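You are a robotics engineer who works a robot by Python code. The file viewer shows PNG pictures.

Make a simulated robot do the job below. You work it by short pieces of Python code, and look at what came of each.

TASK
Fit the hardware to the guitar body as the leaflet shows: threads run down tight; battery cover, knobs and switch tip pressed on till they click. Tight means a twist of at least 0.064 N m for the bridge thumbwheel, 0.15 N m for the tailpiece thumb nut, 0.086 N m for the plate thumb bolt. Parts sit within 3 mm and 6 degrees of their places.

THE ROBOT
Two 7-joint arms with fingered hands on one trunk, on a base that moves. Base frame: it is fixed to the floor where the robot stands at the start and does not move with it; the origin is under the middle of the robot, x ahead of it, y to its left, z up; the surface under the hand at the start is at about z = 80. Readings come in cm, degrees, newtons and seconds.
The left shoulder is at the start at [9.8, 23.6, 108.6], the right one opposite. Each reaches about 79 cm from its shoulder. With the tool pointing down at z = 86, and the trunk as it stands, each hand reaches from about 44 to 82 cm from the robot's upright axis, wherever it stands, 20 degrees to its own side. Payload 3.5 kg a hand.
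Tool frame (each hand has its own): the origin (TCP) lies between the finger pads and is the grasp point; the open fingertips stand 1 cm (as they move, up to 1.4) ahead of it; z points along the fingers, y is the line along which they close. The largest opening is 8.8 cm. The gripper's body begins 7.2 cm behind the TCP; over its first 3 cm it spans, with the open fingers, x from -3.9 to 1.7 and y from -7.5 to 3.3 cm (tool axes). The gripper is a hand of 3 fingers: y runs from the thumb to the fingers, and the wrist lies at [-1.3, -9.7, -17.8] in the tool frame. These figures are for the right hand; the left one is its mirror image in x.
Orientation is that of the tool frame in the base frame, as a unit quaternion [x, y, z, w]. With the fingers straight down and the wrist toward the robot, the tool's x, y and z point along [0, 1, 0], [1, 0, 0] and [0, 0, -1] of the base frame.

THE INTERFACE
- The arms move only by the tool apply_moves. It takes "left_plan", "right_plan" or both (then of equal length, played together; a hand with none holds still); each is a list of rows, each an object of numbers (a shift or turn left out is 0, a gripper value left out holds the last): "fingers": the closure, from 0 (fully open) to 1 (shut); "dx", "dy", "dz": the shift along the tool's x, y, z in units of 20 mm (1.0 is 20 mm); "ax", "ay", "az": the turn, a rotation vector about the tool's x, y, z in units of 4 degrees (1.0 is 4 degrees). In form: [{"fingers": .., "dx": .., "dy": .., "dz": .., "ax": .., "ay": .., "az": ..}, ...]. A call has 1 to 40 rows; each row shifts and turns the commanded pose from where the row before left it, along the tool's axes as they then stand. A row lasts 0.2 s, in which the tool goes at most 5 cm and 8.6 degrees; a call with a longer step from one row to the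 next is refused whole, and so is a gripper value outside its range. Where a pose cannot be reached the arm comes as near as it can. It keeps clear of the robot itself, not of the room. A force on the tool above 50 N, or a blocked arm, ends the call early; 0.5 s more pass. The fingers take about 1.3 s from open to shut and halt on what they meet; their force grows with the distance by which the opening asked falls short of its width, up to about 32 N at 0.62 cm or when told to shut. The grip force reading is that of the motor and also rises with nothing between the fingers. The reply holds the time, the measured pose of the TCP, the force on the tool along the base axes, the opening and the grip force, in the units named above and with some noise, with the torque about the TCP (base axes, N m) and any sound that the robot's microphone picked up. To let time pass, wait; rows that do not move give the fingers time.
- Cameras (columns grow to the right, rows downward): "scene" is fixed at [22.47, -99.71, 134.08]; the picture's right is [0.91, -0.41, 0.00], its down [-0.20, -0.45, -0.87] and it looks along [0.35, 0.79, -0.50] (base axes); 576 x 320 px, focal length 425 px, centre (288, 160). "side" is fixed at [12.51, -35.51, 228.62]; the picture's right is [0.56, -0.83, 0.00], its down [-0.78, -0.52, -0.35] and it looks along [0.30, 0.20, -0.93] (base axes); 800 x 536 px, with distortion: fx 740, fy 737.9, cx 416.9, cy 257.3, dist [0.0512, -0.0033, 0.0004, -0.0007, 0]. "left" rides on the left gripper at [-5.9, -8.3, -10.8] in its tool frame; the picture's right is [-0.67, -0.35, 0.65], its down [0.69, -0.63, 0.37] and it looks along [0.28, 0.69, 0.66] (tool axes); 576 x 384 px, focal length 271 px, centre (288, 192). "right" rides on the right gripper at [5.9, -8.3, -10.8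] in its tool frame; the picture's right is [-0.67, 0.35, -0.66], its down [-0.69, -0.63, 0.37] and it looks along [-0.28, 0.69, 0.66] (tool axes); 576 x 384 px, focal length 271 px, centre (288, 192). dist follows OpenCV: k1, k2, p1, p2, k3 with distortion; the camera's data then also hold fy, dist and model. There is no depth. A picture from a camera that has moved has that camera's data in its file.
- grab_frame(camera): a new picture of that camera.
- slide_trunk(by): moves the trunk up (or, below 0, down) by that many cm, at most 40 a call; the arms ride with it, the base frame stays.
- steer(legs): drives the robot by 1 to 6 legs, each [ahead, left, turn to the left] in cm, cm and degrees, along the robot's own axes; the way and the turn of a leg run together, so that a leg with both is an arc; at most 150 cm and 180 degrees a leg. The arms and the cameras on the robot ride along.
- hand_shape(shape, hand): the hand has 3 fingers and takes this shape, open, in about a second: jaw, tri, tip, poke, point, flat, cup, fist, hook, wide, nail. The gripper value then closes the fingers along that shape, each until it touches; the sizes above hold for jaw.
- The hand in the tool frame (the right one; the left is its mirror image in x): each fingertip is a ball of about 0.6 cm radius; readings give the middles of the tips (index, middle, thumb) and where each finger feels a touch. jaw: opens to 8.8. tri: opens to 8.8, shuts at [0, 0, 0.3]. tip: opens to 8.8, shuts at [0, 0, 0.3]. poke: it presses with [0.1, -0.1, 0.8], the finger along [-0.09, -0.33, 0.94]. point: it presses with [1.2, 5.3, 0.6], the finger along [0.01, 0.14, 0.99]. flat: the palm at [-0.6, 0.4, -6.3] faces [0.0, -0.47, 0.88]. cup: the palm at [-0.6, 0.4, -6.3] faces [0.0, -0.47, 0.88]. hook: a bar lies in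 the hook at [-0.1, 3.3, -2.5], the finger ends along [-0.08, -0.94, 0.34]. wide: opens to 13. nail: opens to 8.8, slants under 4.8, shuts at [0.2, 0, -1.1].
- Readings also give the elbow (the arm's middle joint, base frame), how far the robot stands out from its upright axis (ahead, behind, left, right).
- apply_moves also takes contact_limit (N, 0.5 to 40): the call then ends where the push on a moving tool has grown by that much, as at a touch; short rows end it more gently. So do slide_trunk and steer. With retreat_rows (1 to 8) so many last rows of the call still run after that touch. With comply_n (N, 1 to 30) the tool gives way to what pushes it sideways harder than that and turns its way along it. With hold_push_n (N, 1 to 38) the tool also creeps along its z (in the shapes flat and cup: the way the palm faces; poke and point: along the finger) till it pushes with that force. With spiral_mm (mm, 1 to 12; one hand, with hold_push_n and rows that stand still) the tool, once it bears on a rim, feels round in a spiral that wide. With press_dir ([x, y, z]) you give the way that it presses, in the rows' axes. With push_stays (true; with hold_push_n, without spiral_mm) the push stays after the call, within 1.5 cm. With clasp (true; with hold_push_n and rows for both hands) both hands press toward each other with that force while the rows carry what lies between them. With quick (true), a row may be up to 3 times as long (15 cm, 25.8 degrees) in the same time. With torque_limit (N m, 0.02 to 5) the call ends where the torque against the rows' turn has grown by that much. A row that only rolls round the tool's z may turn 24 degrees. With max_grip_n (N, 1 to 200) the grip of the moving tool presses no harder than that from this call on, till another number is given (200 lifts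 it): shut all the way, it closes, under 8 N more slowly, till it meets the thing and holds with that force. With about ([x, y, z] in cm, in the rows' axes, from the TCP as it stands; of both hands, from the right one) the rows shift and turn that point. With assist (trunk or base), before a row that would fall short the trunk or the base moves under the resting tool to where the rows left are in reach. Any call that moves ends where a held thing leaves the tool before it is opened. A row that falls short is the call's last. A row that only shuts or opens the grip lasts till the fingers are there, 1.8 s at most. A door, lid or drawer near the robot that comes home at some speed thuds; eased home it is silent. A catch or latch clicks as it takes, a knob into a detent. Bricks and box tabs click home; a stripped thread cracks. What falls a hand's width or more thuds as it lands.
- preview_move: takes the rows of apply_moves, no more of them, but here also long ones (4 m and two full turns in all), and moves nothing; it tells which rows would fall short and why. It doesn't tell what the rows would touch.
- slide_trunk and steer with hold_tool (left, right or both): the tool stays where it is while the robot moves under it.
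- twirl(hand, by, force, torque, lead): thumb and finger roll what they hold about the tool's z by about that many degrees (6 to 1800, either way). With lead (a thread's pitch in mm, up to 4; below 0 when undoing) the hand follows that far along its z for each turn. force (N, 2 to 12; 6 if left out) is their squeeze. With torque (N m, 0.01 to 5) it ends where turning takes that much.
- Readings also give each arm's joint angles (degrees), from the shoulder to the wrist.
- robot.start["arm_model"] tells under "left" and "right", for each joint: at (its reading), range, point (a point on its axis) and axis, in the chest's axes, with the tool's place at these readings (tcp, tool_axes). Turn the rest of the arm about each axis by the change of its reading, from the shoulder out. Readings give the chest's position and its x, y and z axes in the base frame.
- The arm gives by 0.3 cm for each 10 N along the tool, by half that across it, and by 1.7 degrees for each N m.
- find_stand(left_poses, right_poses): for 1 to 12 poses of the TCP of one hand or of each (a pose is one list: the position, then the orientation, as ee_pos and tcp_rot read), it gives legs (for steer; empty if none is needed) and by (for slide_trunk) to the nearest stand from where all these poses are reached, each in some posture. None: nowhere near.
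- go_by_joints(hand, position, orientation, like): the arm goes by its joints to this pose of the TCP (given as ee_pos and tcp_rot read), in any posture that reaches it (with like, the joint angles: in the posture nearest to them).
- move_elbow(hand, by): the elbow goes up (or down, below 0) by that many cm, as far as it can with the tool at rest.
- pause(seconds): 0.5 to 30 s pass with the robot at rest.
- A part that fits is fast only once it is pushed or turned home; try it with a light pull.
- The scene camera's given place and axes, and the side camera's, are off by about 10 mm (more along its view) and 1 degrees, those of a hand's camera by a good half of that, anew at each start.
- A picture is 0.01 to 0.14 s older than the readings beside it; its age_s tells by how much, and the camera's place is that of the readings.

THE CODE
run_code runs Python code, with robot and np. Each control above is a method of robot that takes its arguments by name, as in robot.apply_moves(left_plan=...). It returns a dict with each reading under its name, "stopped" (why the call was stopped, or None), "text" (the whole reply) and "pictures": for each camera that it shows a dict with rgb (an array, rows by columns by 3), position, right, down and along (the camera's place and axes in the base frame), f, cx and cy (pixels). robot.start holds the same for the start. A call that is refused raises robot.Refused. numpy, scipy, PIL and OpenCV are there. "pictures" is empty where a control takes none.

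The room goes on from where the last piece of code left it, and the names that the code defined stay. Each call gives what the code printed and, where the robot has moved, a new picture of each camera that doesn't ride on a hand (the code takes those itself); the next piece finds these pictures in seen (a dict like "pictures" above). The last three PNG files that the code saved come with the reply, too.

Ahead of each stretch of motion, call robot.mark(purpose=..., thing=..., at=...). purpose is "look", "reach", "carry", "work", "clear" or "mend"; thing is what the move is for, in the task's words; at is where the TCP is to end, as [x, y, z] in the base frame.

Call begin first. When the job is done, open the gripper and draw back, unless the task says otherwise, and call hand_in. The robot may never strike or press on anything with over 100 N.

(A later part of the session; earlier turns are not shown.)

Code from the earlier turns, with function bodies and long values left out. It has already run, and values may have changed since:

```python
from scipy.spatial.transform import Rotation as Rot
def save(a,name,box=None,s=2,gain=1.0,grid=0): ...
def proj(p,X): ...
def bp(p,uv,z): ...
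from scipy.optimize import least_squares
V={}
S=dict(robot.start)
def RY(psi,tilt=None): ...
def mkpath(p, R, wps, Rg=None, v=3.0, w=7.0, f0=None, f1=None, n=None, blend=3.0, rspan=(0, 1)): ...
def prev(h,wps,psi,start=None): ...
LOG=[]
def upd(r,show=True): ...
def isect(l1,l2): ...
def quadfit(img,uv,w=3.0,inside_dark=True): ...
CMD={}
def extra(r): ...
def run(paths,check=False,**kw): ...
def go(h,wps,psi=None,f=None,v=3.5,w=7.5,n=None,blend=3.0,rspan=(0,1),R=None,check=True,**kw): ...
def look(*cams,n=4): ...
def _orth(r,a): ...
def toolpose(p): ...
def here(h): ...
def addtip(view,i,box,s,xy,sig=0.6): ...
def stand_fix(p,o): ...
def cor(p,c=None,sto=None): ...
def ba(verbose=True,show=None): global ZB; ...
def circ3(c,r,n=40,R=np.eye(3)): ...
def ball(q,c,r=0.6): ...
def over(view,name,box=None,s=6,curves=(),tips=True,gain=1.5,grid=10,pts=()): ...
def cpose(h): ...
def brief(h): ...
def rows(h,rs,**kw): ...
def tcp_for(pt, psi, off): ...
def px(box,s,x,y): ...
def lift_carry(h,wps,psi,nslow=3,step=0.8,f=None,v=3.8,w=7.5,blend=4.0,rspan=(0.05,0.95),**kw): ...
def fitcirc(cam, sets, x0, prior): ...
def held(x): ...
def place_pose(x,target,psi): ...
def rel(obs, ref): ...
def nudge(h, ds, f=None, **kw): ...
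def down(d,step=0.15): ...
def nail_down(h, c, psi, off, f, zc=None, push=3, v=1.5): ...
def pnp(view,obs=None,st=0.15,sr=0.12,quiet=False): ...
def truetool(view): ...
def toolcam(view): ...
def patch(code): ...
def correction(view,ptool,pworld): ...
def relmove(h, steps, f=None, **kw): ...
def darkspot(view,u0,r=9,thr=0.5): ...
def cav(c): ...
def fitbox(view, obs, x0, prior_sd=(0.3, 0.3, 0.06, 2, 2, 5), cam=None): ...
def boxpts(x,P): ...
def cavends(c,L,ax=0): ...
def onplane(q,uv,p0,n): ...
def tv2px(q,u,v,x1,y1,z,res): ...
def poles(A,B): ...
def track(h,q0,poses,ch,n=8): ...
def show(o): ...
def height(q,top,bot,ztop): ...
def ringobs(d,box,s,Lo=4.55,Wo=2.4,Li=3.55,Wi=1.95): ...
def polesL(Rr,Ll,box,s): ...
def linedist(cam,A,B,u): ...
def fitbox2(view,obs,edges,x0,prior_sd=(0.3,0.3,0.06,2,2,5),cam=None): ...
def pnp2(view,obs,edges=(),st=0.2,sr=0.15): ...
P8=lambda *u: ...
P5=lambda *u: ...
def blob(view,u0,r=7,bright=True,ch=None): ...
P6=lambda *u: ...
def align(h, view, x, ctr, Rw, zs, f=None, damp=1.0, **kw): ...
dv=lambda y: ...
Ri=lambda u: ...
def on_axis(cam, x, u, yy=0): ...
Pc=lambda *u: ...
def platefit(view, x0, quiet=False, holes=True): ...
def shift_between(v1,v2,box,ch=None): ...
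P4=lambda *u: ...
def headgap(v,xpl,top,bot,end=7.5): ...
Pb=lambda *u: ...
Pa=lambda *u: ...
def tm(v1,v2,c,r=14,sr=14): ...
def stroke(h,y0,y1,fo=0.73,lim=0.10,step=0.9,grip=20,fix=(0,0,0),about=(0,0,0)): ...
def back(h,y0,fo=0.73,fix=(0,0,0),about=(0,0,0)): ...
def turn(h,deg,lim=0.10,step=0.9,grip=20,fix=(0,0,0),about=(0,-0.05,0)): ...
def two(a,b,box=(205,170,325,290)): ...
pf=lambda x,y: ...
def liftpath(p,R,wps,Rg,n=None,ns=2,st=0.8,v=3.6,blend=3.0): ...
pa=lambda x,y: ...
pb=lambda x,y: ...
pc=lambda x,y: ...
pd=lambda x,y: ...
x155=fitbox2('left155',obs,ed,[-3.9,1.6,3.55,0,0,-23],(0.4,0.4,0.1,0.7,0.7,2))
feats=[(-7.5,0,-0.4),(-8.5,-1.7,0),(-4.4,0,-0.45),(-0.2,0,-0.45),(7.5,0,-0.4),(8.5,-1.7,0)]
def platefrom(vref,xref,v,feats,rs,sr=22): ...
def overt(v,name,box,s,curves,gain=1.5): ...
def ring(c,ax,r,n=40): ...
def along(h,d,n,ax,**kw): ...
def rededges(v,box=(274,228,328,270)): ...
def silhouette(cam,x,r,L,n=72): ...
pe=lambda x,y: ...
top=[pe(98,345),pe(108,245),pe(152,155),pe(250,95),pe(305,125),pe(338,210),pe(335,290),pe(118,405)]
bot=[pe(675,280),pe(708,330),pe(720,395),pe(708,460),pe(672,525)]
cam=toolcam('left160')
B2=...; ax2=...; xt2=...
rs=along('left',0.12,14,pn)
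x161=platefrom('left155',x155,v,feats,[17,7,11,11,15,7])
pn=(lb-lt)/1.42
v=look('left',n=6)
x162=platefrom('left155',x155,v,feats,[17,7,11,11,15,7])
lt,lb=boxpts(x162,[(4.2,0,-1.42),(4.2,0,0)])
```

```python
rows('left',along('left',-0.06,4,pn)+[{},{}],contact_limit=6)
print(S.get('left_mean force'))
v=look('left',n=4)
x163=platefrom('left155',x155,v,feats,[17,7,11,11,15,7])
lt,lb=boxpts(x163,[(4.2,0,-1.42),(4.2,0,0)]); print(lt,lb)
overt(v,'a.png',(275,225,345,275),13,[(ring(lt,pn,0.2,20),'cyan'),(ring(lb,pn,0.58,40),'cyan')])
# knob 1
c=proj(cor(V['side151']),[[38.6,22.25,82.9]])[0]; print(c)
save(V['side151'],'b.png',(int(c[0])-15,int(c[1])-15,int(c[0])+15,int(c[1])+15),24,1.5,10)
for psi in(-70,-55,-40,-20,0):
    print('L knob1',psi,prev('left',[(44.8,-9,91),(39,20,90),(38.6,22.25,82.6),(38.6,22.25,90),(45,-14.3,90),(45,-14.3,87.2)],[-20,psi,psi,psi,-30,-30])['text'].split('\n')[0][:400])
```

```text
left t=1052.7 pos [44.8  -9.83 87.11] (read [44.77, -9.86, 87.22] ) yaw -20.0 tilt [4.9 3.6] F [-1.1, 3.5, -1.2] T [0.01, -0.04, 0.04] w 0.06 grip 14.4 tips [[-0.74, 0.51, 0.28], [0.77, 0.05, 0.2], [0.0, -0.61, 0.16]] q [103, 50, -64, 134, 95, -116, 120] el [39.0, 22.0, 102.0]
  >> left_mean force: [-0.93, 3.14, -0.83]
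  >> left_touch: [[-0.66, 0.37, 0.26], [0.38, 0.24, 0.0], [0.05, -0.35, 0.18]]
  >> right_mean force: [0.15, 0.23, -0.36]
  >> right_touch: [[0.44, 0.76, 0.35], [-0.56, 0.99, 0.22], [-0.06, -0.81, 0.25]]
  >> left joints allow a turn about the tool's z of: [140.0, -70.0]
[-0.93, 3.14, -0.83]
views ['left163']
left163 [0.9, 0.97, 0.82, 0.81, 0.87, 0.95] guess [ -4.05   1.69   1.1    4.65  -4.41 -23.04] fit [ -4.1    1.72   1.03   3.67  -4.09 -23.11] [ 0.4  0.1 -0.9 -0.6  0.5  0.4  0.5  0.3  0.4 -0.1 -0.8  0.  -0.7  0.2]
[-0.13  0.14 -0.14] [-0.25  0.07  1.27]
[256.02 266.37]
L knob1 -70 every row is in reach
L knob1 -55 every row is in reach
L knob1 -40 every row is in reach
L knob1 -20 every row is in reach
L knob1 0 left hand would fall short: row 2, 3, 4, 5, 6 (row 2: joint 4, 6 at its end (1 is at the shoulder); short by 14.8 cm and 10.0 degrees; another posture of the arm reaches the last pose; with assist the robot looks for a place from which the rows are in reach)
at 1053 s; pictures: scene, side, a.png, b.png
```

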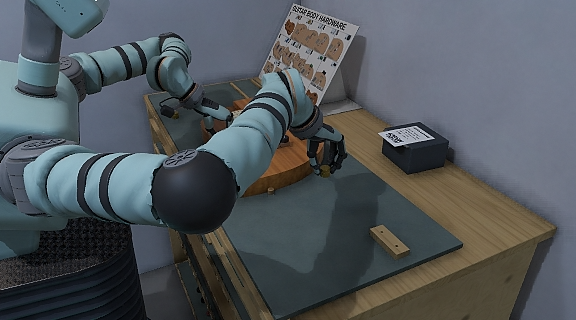

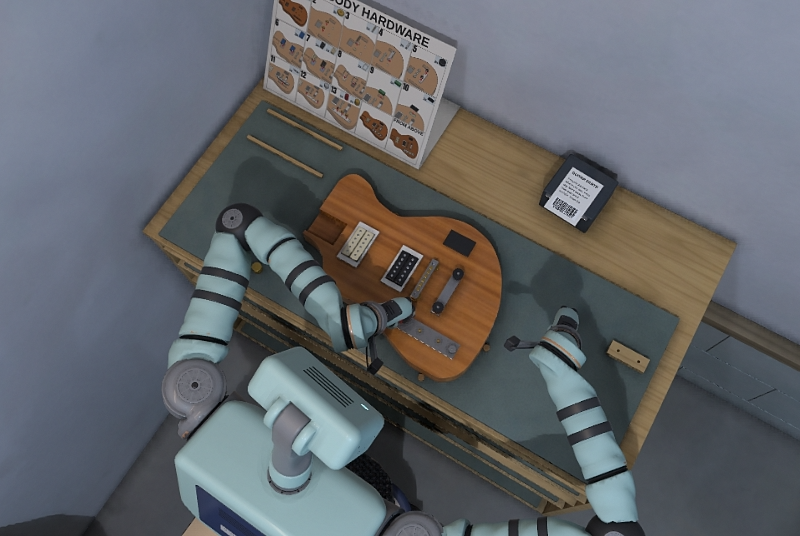

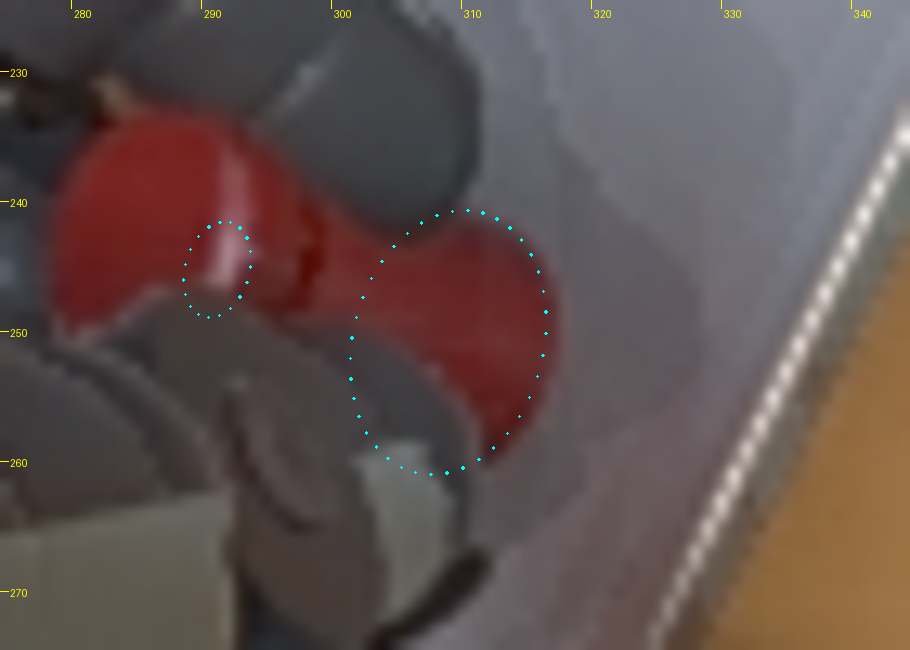

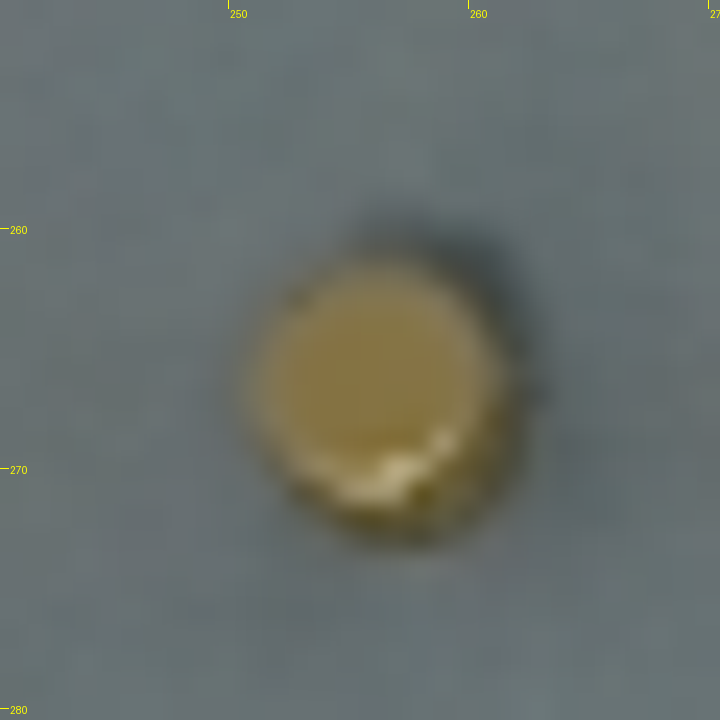

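```python
rows('left',along('left',-0.06,2,pn)+[{},{},{}],contact_limit=3)
print(S.get('left_mean force'))
vl,vr=look('left','right',n=6)
overt(vl,'a.png',(275,225,345,275),13,[])
save(V[vr],'b.png',(235,200,310,265),13,1.9,10)
T=np.array([L['right_touch'] for L in LOG[-11:] if 'right_touch' in L and all(isinstance(t,list) for t in L['right_touch'])],float); print(T.shape); m=T.mean(0); print(m)
s=least_squares(lambda c:np.linalg.norm(m[:,:2]-c[:2],axis=1)-c[2],[0,0,0.6]); print('touch centre',s.x)
```

```text
left t=1054.0 pos [44.83 -9.87 87.18] (read [44.81, -9.85, 87.16] ) yaw -20.1 tilt [4.9 3.5] F [-1.6, 1.3, -1.8] T [-0.03, -0.01, -0.01] w 0.16 grip 14.7 tips [[-0.74, 0.6, 0.32], [0.83, 0.06, 0.21], [0.0, -0.61, 0.16]] q [103, 50, -64, 134, 95, -116, 120] el [39.0, 22.0, 102.0]
  >> left_mean force: [-1.33, 2.35, -3.51]
  >> left_touch: [[-0.57, 0.55, 0.3], [0.45, 0.23, 0.07], [-0.07, -0.41, 0.06]]
  >> right_mean force: [-0.09, 0.17, -0.78]
  >> right_touch: [[0.49, 0.77, 0.28], [-0.51, 0.97, 0.19], [-0.04, -0.83, 0.19]]
  >> left joints allow a turn about the tool's z of: [140.0, -70.0]
  >> stopped in row 4 (left hand): the force on the tool changed by as much as was asked; the commanded pose now lies on the row's line, as far along as the tool got
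[-1.33, 2.35, -3.51]
views ['left164', 'right164']
(11, 3, 3)
[[ 0.49  0.8   0.31]
 [-0.58  0.95  0.21]
 [-0.05 -0.92  0.18]]
touch centre [-0.16  0.06  0.99]
at 1054 s; pictures: scene, side, a.png, b.png
```

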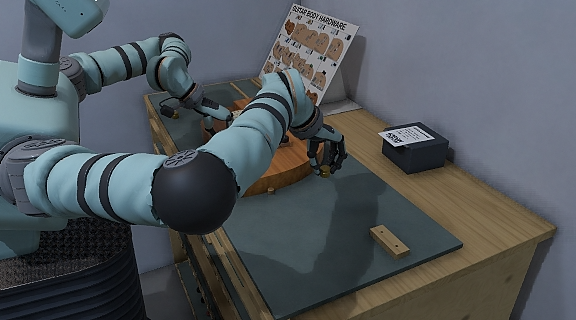

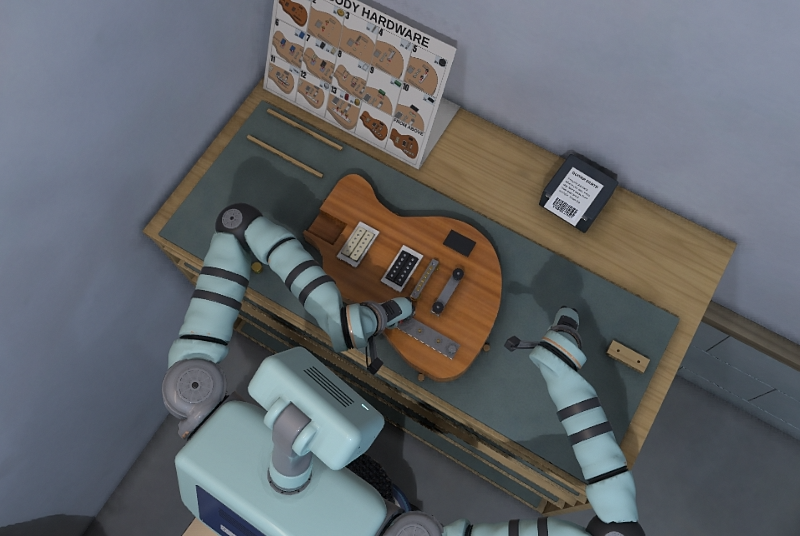

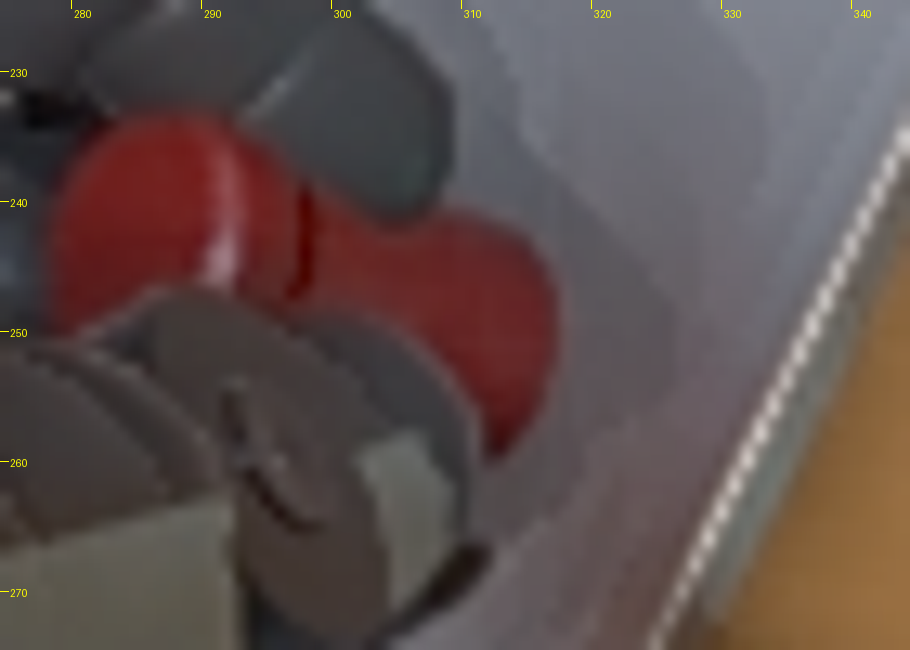

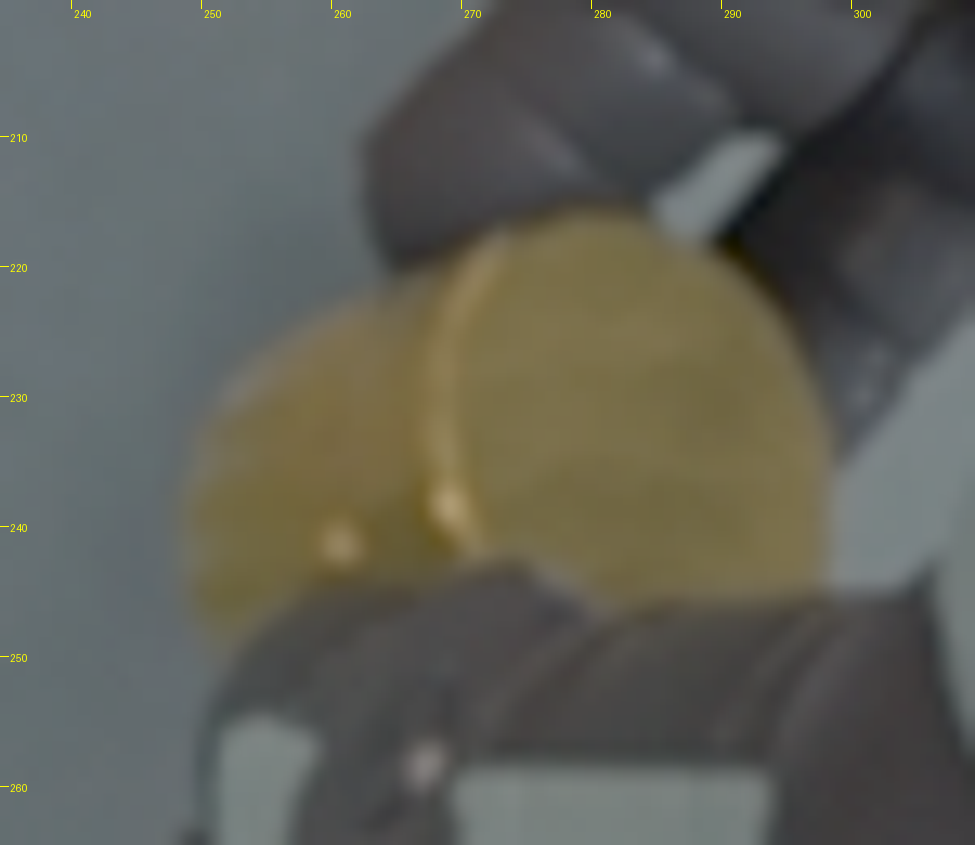

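```python
pk=lambda x,y:px((235,200),13,x,y)
top=[pk(447,505),pk(440,400),pk(458,300),pk(500,232),pk(590,205),pk(680,228),pk(770,305),pk(822,410),pk(835,500),pk(828,585)]
bot=[pk(250,365),pk(200,440),pk(183,520),pk(195,610),pk(218,660)]
cam=toolcam('right164')
for z0 in(-0.2,-0.3,-0.4):
    xk=fitcirc(cam,[(top,1.0,0),(bot,1.02,1.66)],[0,0,-0.2,0,0],lambda x:np.r_[(x[2]-z0)/0.01,x[3]/8,x[4]/8])
    axk=Rot.from_rotvec(np.radians([xk[3],xk[4],0])).as_matrix()[:,2]; Bk=xk[:3]+axk*1.66; print('   at grip',xk[:3]+axk*(0.23-xk[2]),'bottom',Bk)
K1=bp(cor(V['side151']),px((241,251),24,375,382),82.92); print(K1)
robot.mark(purpose='clear',thing='switch tip',at=[44.8,-9.9,90.5])
rows('left',[dict(fingers=0.72),{},{}])
robot.mark(purpose='carry',thing='knob',at=[45.3,-18.5,88.7])
CMD.clear()
pr,Rr=here('right'); pl,Rl=here('left')
pathL=[(pl+[0,0,0.7],Rl,None),(pl+[0,0,1.9],Rl,None)]
pathL+=mkpath(pathL[-1][0],Rl,[(pl[0]-0.2,pl[1]+1,91),(K1[0]+0.3,K1[1]-2,90),(K1[0],K1[1],87),(K1[0],K1[1],84.65)],RY(-35),v=3.4,f1=0.6,rspan=(0.05,0.85))
n=len(pathL)
pathR=[(pr,Rr,None)]*4+mkpath(pr,Rr,[(45.9,-19.5,91),(45.35,-18.6,89.8),(45.35,-18.6,88.7)],RY(35),n=n-4,blend=1.5,rspan=(0.05,0.9))
print(n)
run({'left':pathL,'right':pathR},True)
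vl,vr=look('left','right',n=6)
save(V[vr],'a.png',None,2,1.4,50); save(V[vl],'b.png',(260,190,380,310),8,1.6,10)
```

```text
[-0.17  0.2  -0.21 -1.38 -0.79] [0.01 0.02 0.01 1.1  0.76] rms 1.01
   at grip [-0.17  0.21  0.23] bottom [-0.19  0.24  1.45]
[-0.12  0.13 -0.3  -1.16 -0.82] [0.01 0.02 0.01 1.09 0.76] rms 0.66
   at grip [-0.13  0.14  0.23] bottom [-0.15  0.16  1.36]
[-0.08  0.05 -0.4  -0.95 -0.88] [0.01 0.02 0.01 1.09 0.75] rms 0.45
   at grip [-0.09  0.06  0.23] bottom [-0.11  0.07  1.26]
[38.6  22.22 82.92]
left t=1055.8 pos [44.8  -9.89 87.21] (read [44.79, -9.87, 87.19] ) yaw -20.1 tilt [5.  3.6] F [-0.2, 0.3, -0.6] T [0.04, -0.02, 0.02] w 2.73 grip 0.1 tips [[-0.71, 1.81, 0.32], [0.85, 1.87, 0.32], [0.09, -1.92, 0.19]] q [103, 50, -64, 134, 95, -116, 120] el [39.0, 22.0, 102.0]
  >> left_mean force: [-0.48, 0.73, -0.69]
  >> right_mean force: [0.06, 0.04, -0.41]
  >> right_touch: [[0.54, 0.8, 0.27], [-0.56, 1.01, 0.14], [0.05, -0.9, 0.22]]
  >> left joints allow a turn about the tool's z of: [140.0, -70.0]
16
left t=1060.3 pos [38.5  22.32 84.62] (read [38.49, 22.22, 84.65] ) yaw -34.9 tilt [-0.1  0.1] F [-0.7, 0.5, 0.8] T [-0.02, -0.02, 0.01] w 3.56 grip 0.0 tips [[-0.74, 2.31, 0.28], [0.78, 2.37, 0.25], [0.0, -2.41, 0.28]] q [20, 49, 40, 134, 131, -135, 45] el [14.0, 34.0, 80.0]
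right t=1060.3 pos [ 45.38 -18.52  88.75] (read [45.37, -18.53, 88.62] ) yaw 35.2 tilt [-0.   0.1] F [-1.1, 0.3, -0.5] T [0.01, -0.02, -0.03] w 1.4 grip 6.6 tips [[0.76, 1.13, 0.38], [-0.78, 1.36, 0.25], [0.0, -1.28, 0.19]] q [112, 67, -74, 132, 93, -78, 85] el [35.0, -54.0, 108.0]
  >> right_touch: [[0.4, 0.81, 0.27], [-0.64, 1.03, 0.21], [-0.07, -0.89, 0.15]]
  >> left joints allow a turn about the tool's z of: [60.0, -30.0]
  >> right joints allow a turn about the tool's z of: [110.0, -110.0]
views ['left165', 'right165']
at 1060 s; pictures: scene, side, a.png, b.png
```

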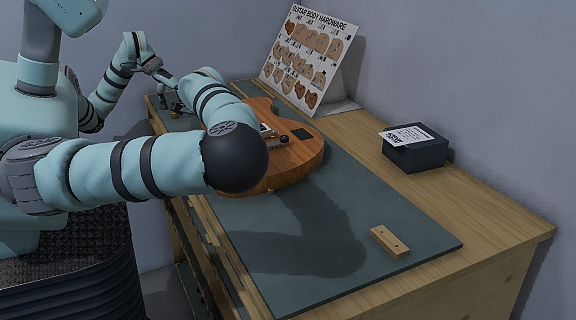

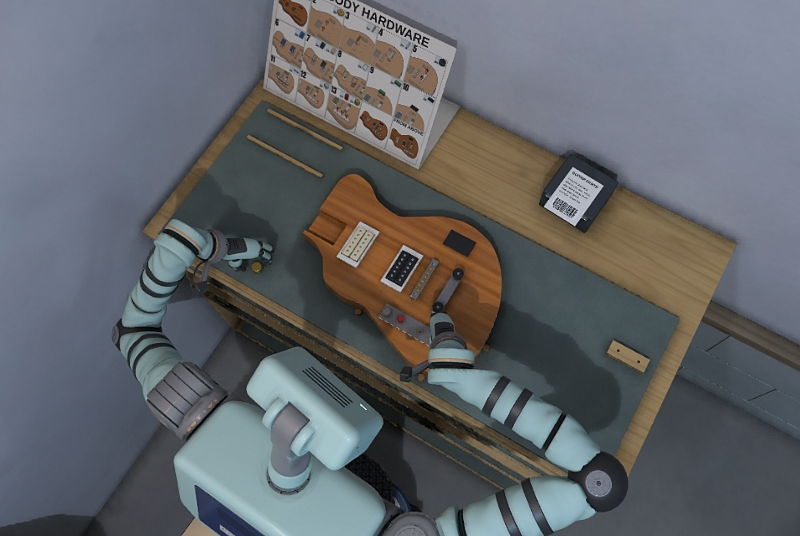

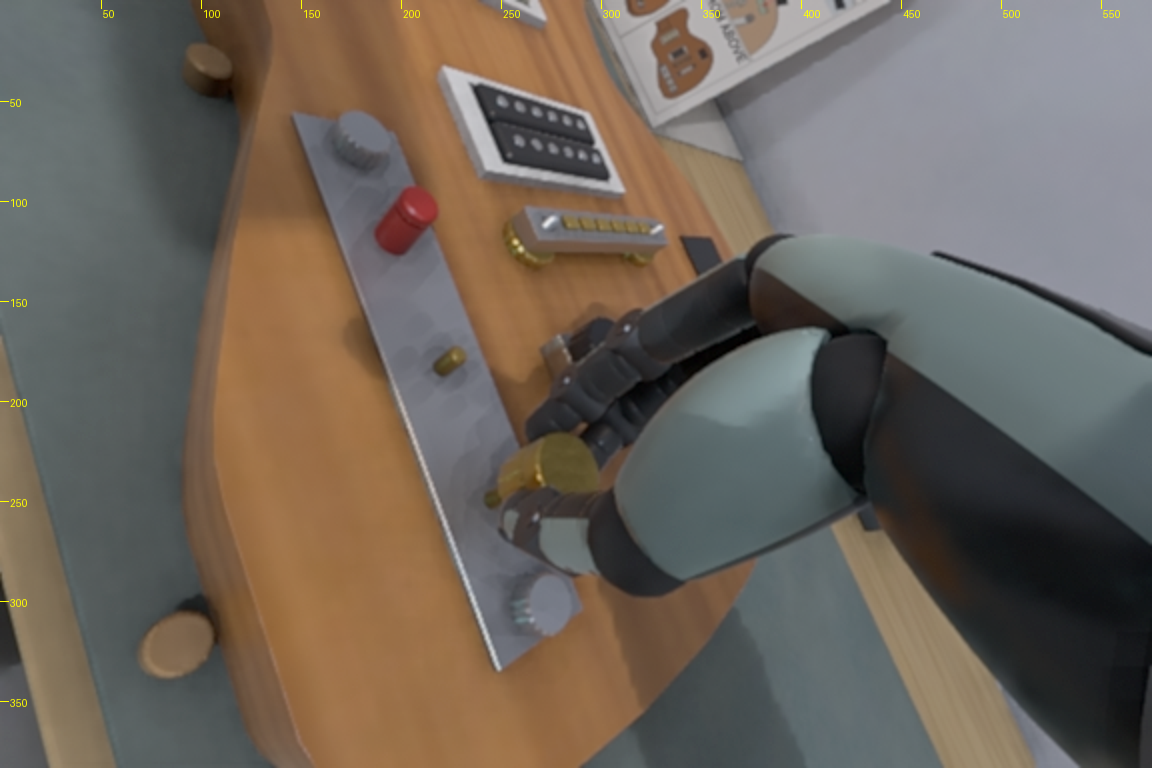

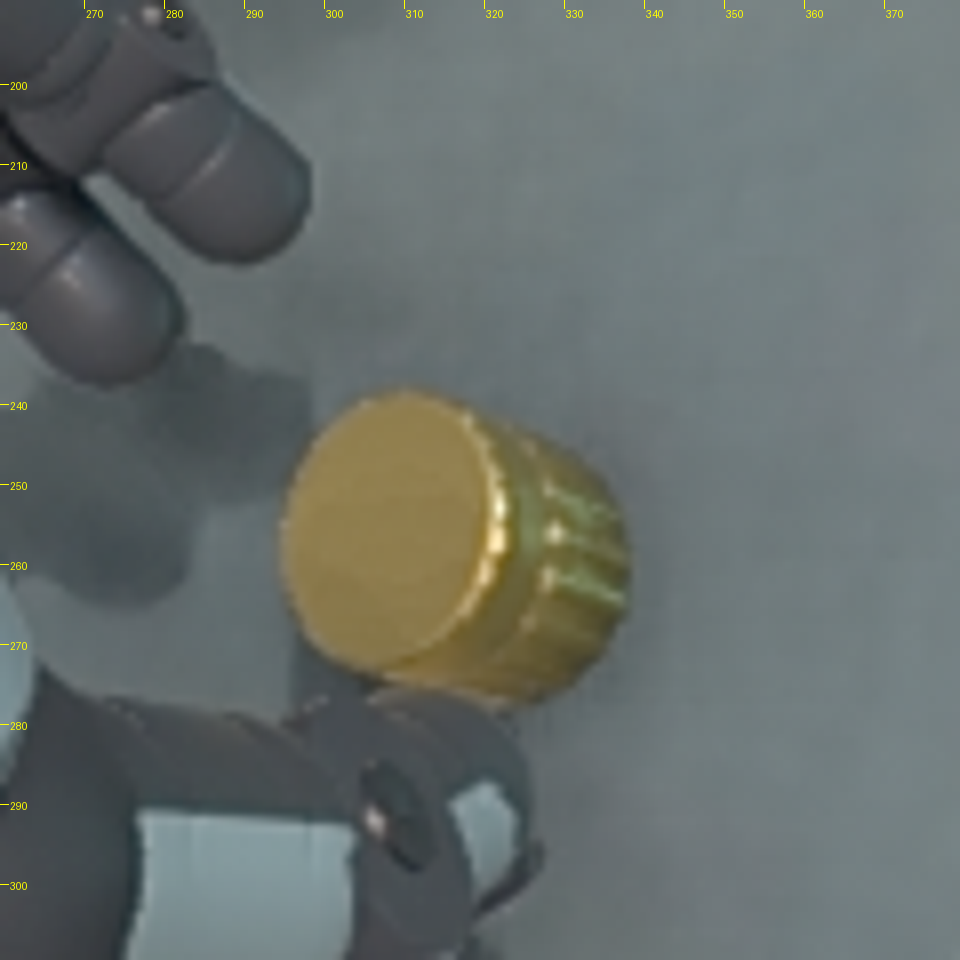

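```python
save(V['right165'],'a.png',(135,45,245,195),6,1.5,10); save(V['right165'],'b.png',(205,205,315,345),7,1.6,10)
```

```text
at 1060 s; pictures: a.png, b.png
```

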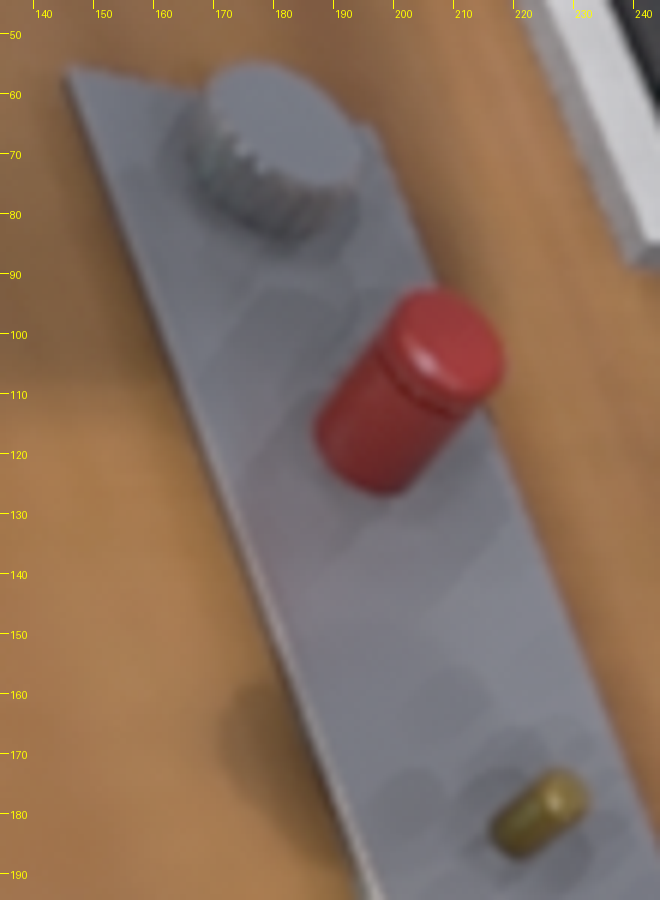

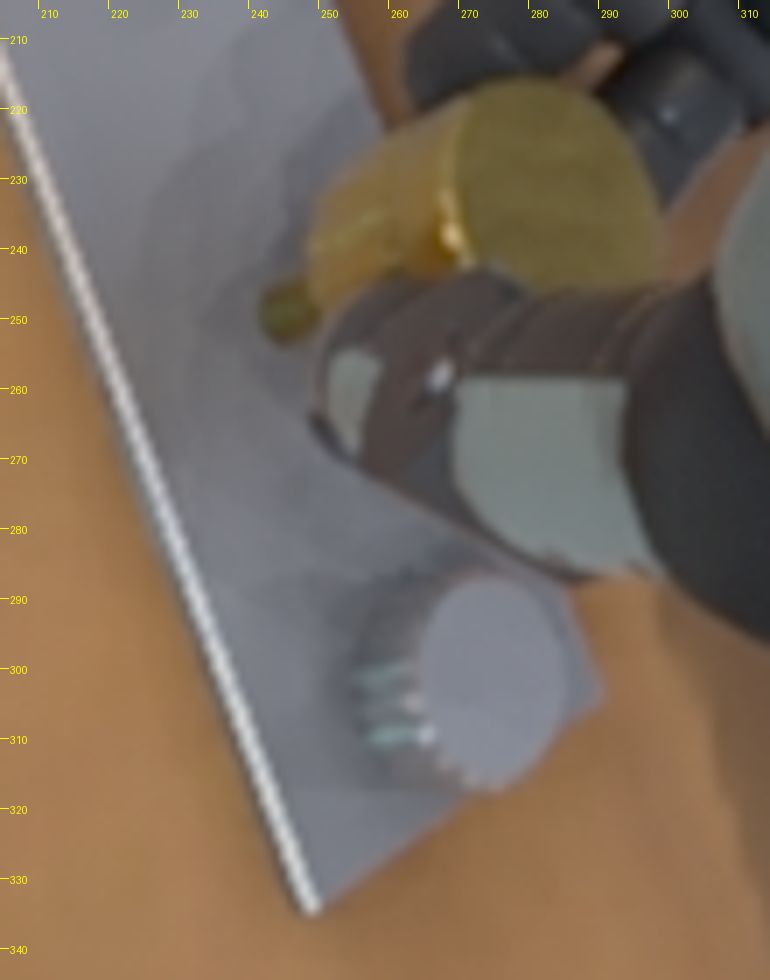

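```python
pa=lambda x,y:px((135,45),6,x,y); pb=lambda x,y:px((205,205),7,x,y)
obs=[((8.5,-1.7,0),pa(67,66)),((8.5,1.7,0),pa(374,124)),((-8.5,1.7,0),pb(606,696)),((-8.5,-1.7,0),pb(313,914)),((-0.2,0,0),pa(515,834)),((-4.4,0,0),pb(287,314)),((-0.2,0,-0.9),pa(565,794))]
ed=[((-8,1.7,0),(8,1.7,0),u) for u in [pa(420,235),pa(550,560),pa(650,810),pb(362,55),pb(585,635)]]+[((-8,-1.7,0),(8,-1.7,0),u) for u in [pa(260,570),pa(370,880),pb(95,330),pb(230,690)]]
x165=fitbox2('right165',obs,ed,[3.6,2.3,2.9,0,0,32],(0.4,0.4,0.12,0.7,0.7,2))
st,sb=boxpts(x165,[(-4.4,0,-0.92),(-4.4,0,0)]); print('shaft top, base',st,sb); pn=(sb-st)/0.92
cam=toolcam('right165')
# red tip seat height and bolt head heights
top=[pa(392,320),pa(405,295),pa(435,287),pa(480,310),pa(504,360),pa(490,392),pa(460,393),pa(422,362)]
bot=[pa(315,425),pa(325,465),pa(355,488),pa(390,496)]
hole=boxpts(x165,[(4.2,0,0)])[0]
x=fitcirc(cam,[(top,0.58,0),(bot,0.58,lambda x:x[5])],np.r_[hole-[0,0,2],0,0,1.94],lambda x:np.r_[(x[:2]+Rot.from_rotvec(np.radians([x[3],x[4],0])).as_matrix()[:2,2]*x[5]-hole[:2])/0.03,(x[3:5]-x165[3:5])/1.5]); print('tip top over plate',hole[2]-x[2],'length',x[5])
top=[pb(427,735),pb(414,700),pb(420,640),pb(450,590),pb(490,575),pb(535,595),pb(563,660),pb(558,735),pb(525,778),pb(490,787),pb(450,768)]
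headgap('right165',x165,top,[pb(355,680),pb(370,740)],end=-7.5)
pl_=lambda x,y:px((260,190),8,x,y)
top=[pl_(280,540),pl_(300,460),pl_(350,405),pl_(410,390),pl_(467,420),pl_(499,505),pl_(498,540),pl_(485,575),pl_(440,640),pl_(380,675),pl_(310,645)]
bot=[pl_(590,480),pl_(628,550),pl_(622,620),pl_(575,680),pl_(520,707)]
zm=toolpose(V['left165'])[0][2]-81.25; print(zm)
xk1=fitcirc(toolcam('left165'),[(top,1.0,0),(bot,1.02,1.66)],[0,0,zm-1.7,0,0],lambda x:np.r_[(x[2]+1.66-zm+0.08)/0.12,x[3]/0.4,x[4]/0.4])
```

```text
fit [ 3.72  2.34  2.94 -0.23 -0.18 32.1 ] sd [0.02 0.02 0.03 0.39 0.22 0.16] res [ 0.4 -0.5  0.4  0.1  0.6 -0.1 -0.1 -0.   0.2 -0.2  0.2 -0.2 -0.5  0.4  0.  -0.2 -0.4 -0.7  0.1 -0.6  0.   0.4  0. ]
shaft top, base [-0.01  0.    2.01] [-0.01  0.01  2.93]
[ 7.29  4.56  1.05 -0.49 -0.17  1.91] [0.01 0.04 0.04 0.89 0.6  0.03] rms 0.92
tip top over plate 1.9012060803777142 length 1.9128329040824352
[-2.74 -1.68  2.15  0.19  0.43] [0.02 0.02 0.04 0.47 0.47] rms 1.66
right165 hole [-2.64 -1.64  2.93] head top over plate 0.78
3.3654439846406348
[0.07 0.03 1.49 0.07 0.04] [0.03 0.04 0.06 0.34 0.35] rms 0.95
at 1060 s; pictures: none, as the robot has not moved
```

```python
w=np.array([0.15,0.3,0.3,0.17,0.08]); wl=np.array([0.5,0.4,0.1,0,0])
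L=[dict(dx=0.10*a/2,dy=0.06*a/2,dz=1.8*b/2,fingers=0.67) for a,b in zip(wl,w)]
Rr=[dict(dx=0.12*a/2,dy=-0.10*a/2,dz=0.45*b/2) for a,b in zip(wl,w)]
r=upd(robot.apply_moves(left_plan=L,right_plan=Rr,contact_limit=3)); brief('left'); brief('right'); extra(r)
vl,vr=look('left','right',n=6)
featsR=[(-7.5,0,-0.4),(-8.5,-1.7,0),(4.2,0,-1.0),(-0.2,0,-0.45),(7.5,0,-0.4),(8.5,-1.7,0)]; rsR=[16,7,18,11,16,7]
x166=platefrom('right165',x165,vr,featsR,rsR)
st,sb=boxpts(x166,[(-4.4,0,-0.92),(-4.4,0,0)]); print('shaft top, base',st,sb); pn=(sb-st)/0.92
kt=np.array([-0.097,0.08,-0.36]); kax=Rot.from_rotvec(np.radians([-1.0,-0.85,0])).as_matrix()[:,2]; kb=kt+kax*1.66; print(kb)
overt(vr,'a.png',(235,200,310,265),13,[(ring(kt,kax,1.0,60),'yellow'),(ring(kb,kax,1.02,60),'yellow'),(ring(kb,kax,0.3,20),'yellow'),(ring(st,pn,0.3,20),'cyan'),(ring(sb,pn,0.3,20),'cyan')],1.8)
save(V[vl],'b.png',(255,205,345,295),10,1.7,10)
```

```text
left t=1061.9 pos [38.56 22.38 82.84] (read [38.62, 22.25, 82.84] ) yaw -34.8 tilt [-0.1  0. ] F [-0.2, 0.6, 0.7] T [-0.01, 0.0, 0.04] w 2.94 grip 0.1 tips [[-0.76, 1.95, 0.42], [0.68, 2.14, 0.36], [0.01, -2.25, 0.23]] q [18, 46, 39, 135, 128, -135, 42] el [13.0, 33.0, 79.0]
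right t=1061.9 pos [ 45.31 -18.44  88.3 ] (read [45.2, -18.51, 88.22] ) yaw 35.2 tilt [0.1 0.1] F [0.4, 0.0, -0.7] T [0.0, 0.0, 0.01] w 1.41 grip 7.0 tips [[0.67, 1.1, 0.36], [-0.78, 1.36, 0.25], [0.0, -1.28, 0.19]] q [111, 66, -74, 132, 92, -78, 86] el [35.0, -54.0, 108.0]
  >> right_touch: [[0.52, 0.79, 0.29], [-0.64, 0.96, 0.21], [-0.12, -0.97, 0.23]]
  >> left joints allow a turn about the tool's z of: [70.0, -30.0]
  >> right joints allow a turn about the tool's z of: [110.0, -110.0]
views ['left166', 'right166']
right166 [0.91, 0.99, 0.99, 0.98, 0.98, 1.0] guess [ 3.62  2.35  2.49 -0.12 -0.16 32.08] fit [ 3.64  2.4   2.51 -0.22 -0.14 32.17] [-0.  -0.6 -0.   0.5 -0.   0.2  0.1 -0.  -0.1 -0.   0.1 -0.1 -0.1  0. ]
shaft top, base [-0.08  0.06  1.58] [-0.08  0.06  2.5 ]
[-0.12  0.11  1.3 ]
at 1062 s; pictures: scene, side, a.png, b.png
```

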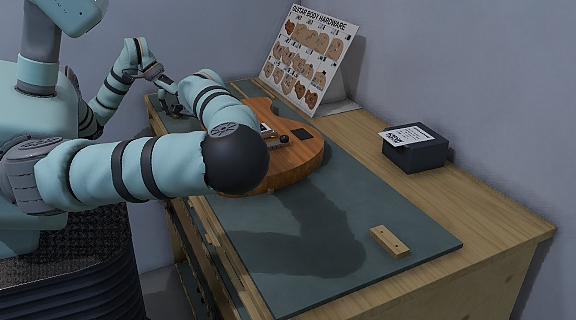

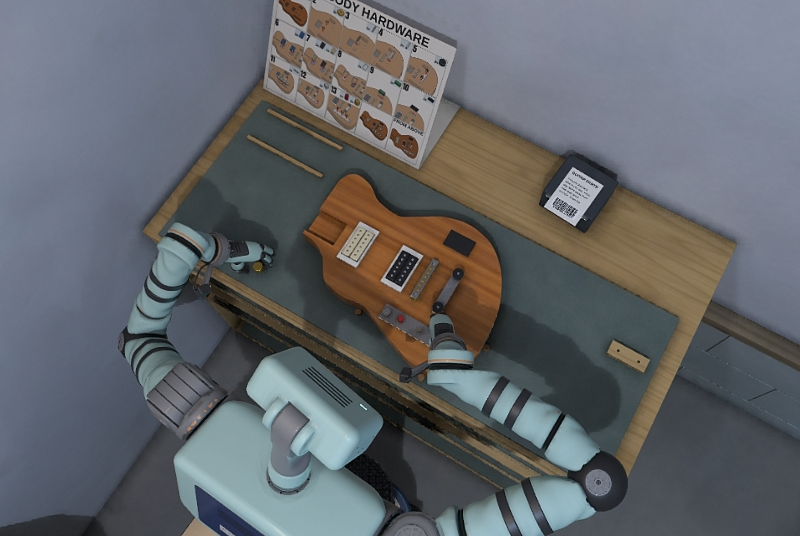

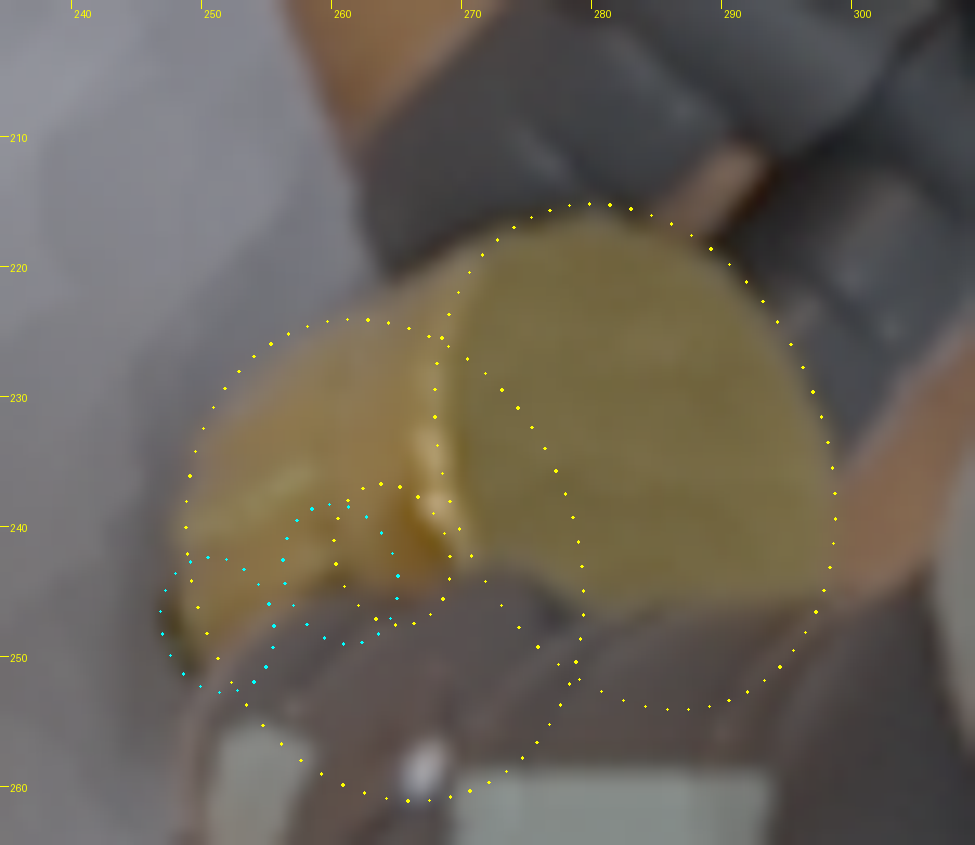

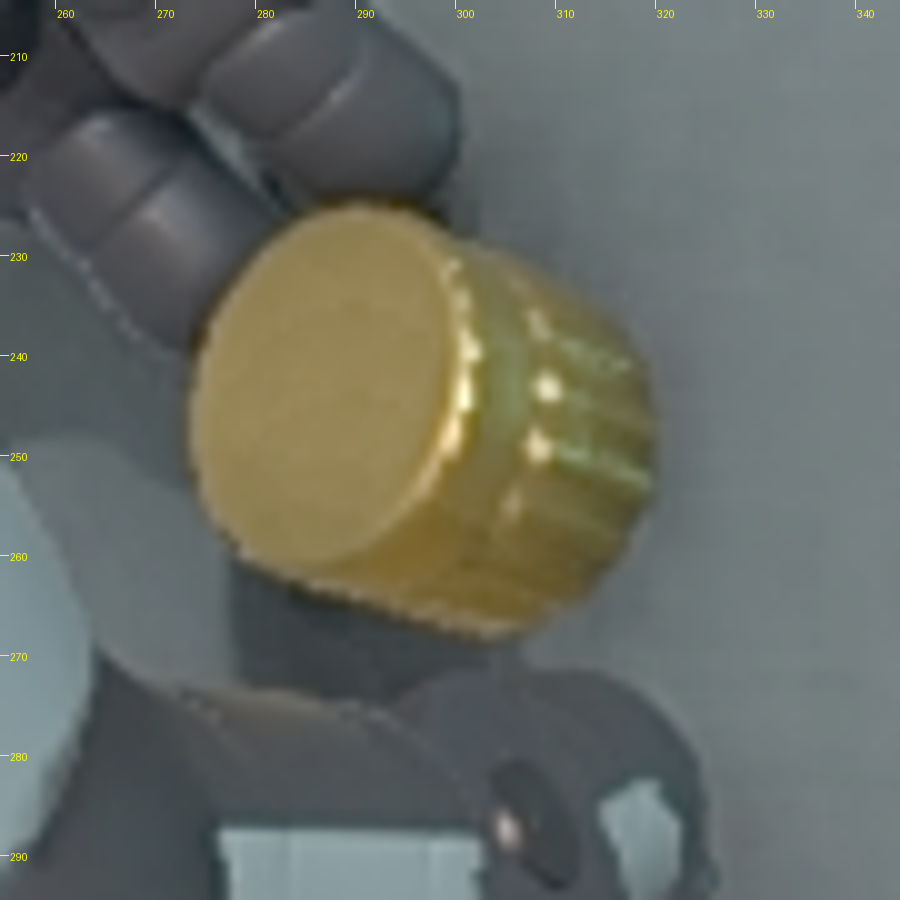

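```python
pl_=lambda x,y:px((255,205),10,x,y)
top=[pl_(188,420),pl_(210,320),pl_(270,240),pl_(360,202),pl_(420,220),pl_(462,300),pl_(470,350),pl_(464,395),pl_(452,437),pl_(400,520),pl_(310,578),pl_(235,550)]
bot=[pl_(625,340),pl_(657,420),pl_(650,500),pl_(590,590),pl_(505,640)]
xk1=fitcirc(toolcam('left166'),[(top,1.0,0),(bot,1.02,1.66)],[0,0,-0.3,0,0],lambda x:np.r_[(x[2]+0.31)/0.08,x[3]/0.4,x[4]/0.4])
robot.mark(purpose='carry',thing='knob',at=[45.3,-18.5,87.1])
rs=along('right',0.12,11,pn); rs[0]['dx']+=0.008; rs[0]['dy']-=0.012
rows('right',rs,contact_limit=2.6)
v=look('right',n=6)
x167=platefrom('right165',x165,v,featsR,rsR)
st,sb=boxpts(x167,[(-4.4,0,-0.92),(-4.4,0,0)]); print('shaft top, base',st,sb)
overt(v,'a.png',(235,200,310,265),13,[(ring(kt,kax,1.0,60),'yellow'),(ring(kb,kax,1.02,60),'yellow'),(ring(kb,kax,0.3,20),'yellow'),(ring(st,pn,0.3,20),'cyan'),(ring(sb,pn,1.02,60),'cyan')],1.8)
```

```text
[-0.09  0.25 -0.41  0.2   0.09] [0.02 0.03 0.05 0.34 0.34] rms 0.75
right t=1064.5 pos [ 45.27 -18.46  87.21] (read [45.28, -18.39, 87.22] ) yaw 35.2 tilt [-0.1  0.2] F [1.3, 0.7, -0.1] T [-0.02, -0.01, 0.0] w 1.41 grip 6.8 tips [[0.67, 1.1, 0.36], [-0.78, 1.36, 0.25], [0.0, -1.28, 0.19]] q [110, 66, -75, 133, 90, -78, 87] el [35.0, -54.0, 107.0]
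  >> right_touch: [[0.55, 0.78, 0.31], [-0.62, 0.94, 0.18], [0.03, -0.97, 0.09]]
  >> right joints allow a turn about the tool's z of: [110.0, -110.0]
  >> stopped in row 11 (right hand): the force on the tool changed by as much as was asked; the commanded pose now lies on the row's line, as far along as the tool got
views ['right167']
right167 [0.81, 0.99, 0.94, 0.89, 0.97, 0.99] guess [ 3.6   2.4   1.4  -0.24 -0.23 32.12] fit [ 3.54  2.4   1.46 -0.46 -0.32 32.27] [ 0.  -0.6  0.   0.5 -0.2  0.5  0.  -0.1 -0.1 -0.   0.2 -0.3 -0.2 -0.1]
shaft top, base [-0.18  0.04  0.53] [-0.18  0.05  1.45]
at 1065 s; pictures: scene, side, a.png
```

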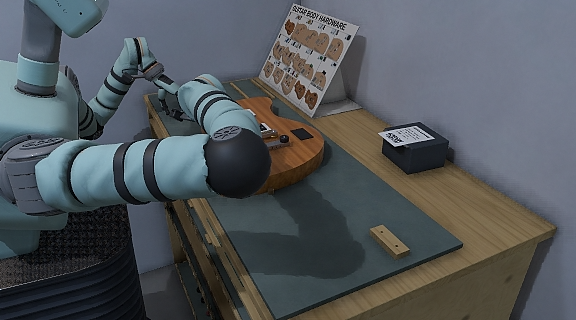

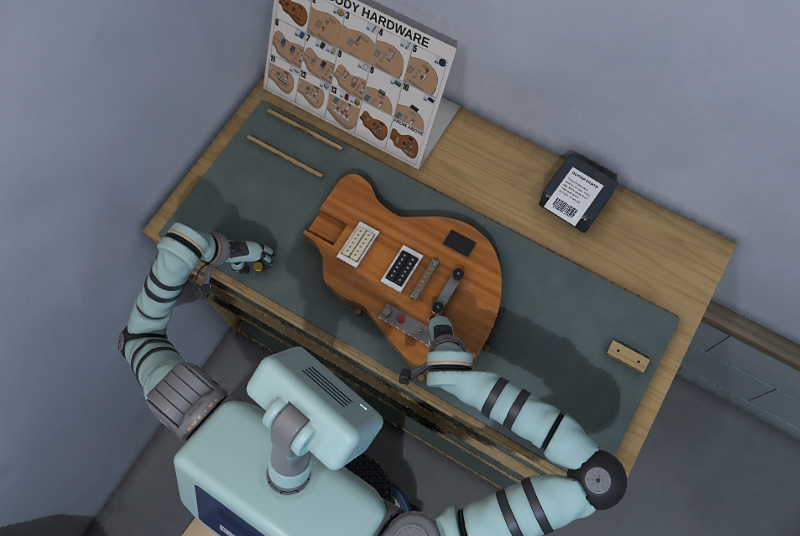

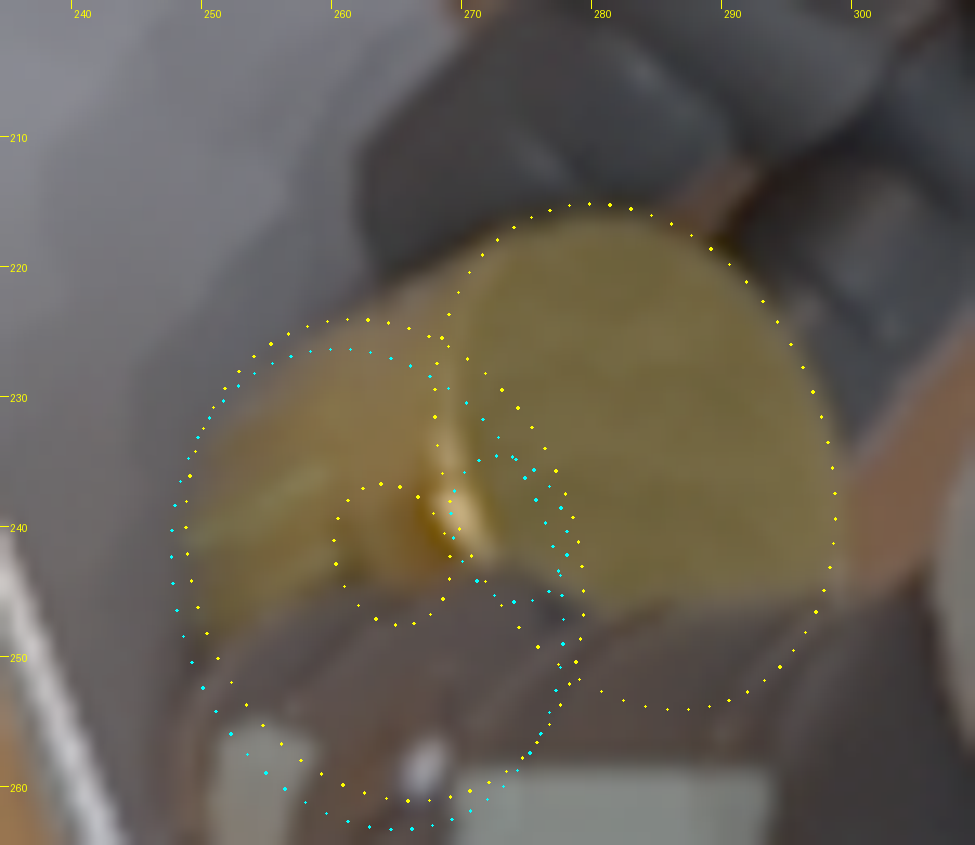

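```python
robot.mark(purpose='work',thing='knob',at=[45.3,-18.45,87.0])
rows('right',[dict(fingers=1.0,dx=-0.02,dy=-0.015),{}],max_grip_n=17)
rows('right',along('right',0.1,11,pn),contact_limit=15)
v=look('right',n=6)
x168=platefrom('right165',x165,v,featsR,rsR)
st,sb=boxpts(x168,[(-4.4,0,-0.92),(-4.4,0,0)]); print('shaft top, base',st,sb)
overt(v,'a.png',(235,200,310,265),13,[(ring(sb-pn*1.66,pn,1.0,60),'cyan'),(ring(sb,pn,1.02,60),'cyan')],1.8)
```

```text
right t=1065.1 pos [ 45.25 -18.53  87.22] (read [45.27, -18.49, 87.07] ) yaw 35.2 tilt [0.  0.1] F [0.5, 1.3, 0.1] T [-0.01, -0.02, 0.0] w 1.35 grip 16.6 tips [[0.8, 0.93, 0.28], [-0.62, 1.24, 0.37], [0.06, -1.26, 0.08]] q [110, 66, -75, 133, 90, -78, 86] el [35.0, -54.0, 107.0]
  >> right_touch: [[0.55, 0.71, 0.19], [-0.64, 0.88, 0.18], [0.02, -0.95, 0.04]]
  >> right joints allow a turn about the tool's z of: [110.0, -110.0]
right t=1067.8 pos [ 45.26 -18.4   86.9 ] (read [45.15, -18.46, 86.89] ) yaw 35.1 tilt [0.3 0.3] F [-0.2, 1.6, 3.5] T [0.01, -0.01, 0.02] w 1.29 grip 17.2 tips [[0.72, 0.98, 0.28], [-0.83, 1.16, 0.33], [0.06, -1.26, 0.08]] q [109, 66, -75, 133, 89, -78, 87] el [35.0, -54.0, 107.0]
  >> right_touch: [[0.55, 0.66, 0.33], [-0.62, 0.91, 0.31], [-0.01, -0.89, 0.09]]
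  >> right joints allow a turn about the tool's z of: [110.0, -110.0]
  >> heard: snap
  >> stopped in row 11 (right hand): the force on the tool changed by as much as was asked; the commanded pose now lies on the row's line, as far along as the tool got
views ['right168']
right168 [0.84, 0.99, 0.91, 0.87, 0.97, 0.99] guess [ 3.56  2.37  1.1   0.12 -0.19 31.97] fit [ 3.56  2.36  1.17 -0.26 -0.4  32.29] [ 0.  -0.5  0.1  0.4 -0.4  0.8 -0.1 -0.2 -0.   0.   0.4 -0.5 -0.3 -0.2]
shaft top, base [-0.16  0.01  0.23] [-0.16  0.01  1.15]
at 1068 s; pictures: scene, side, a.png
```

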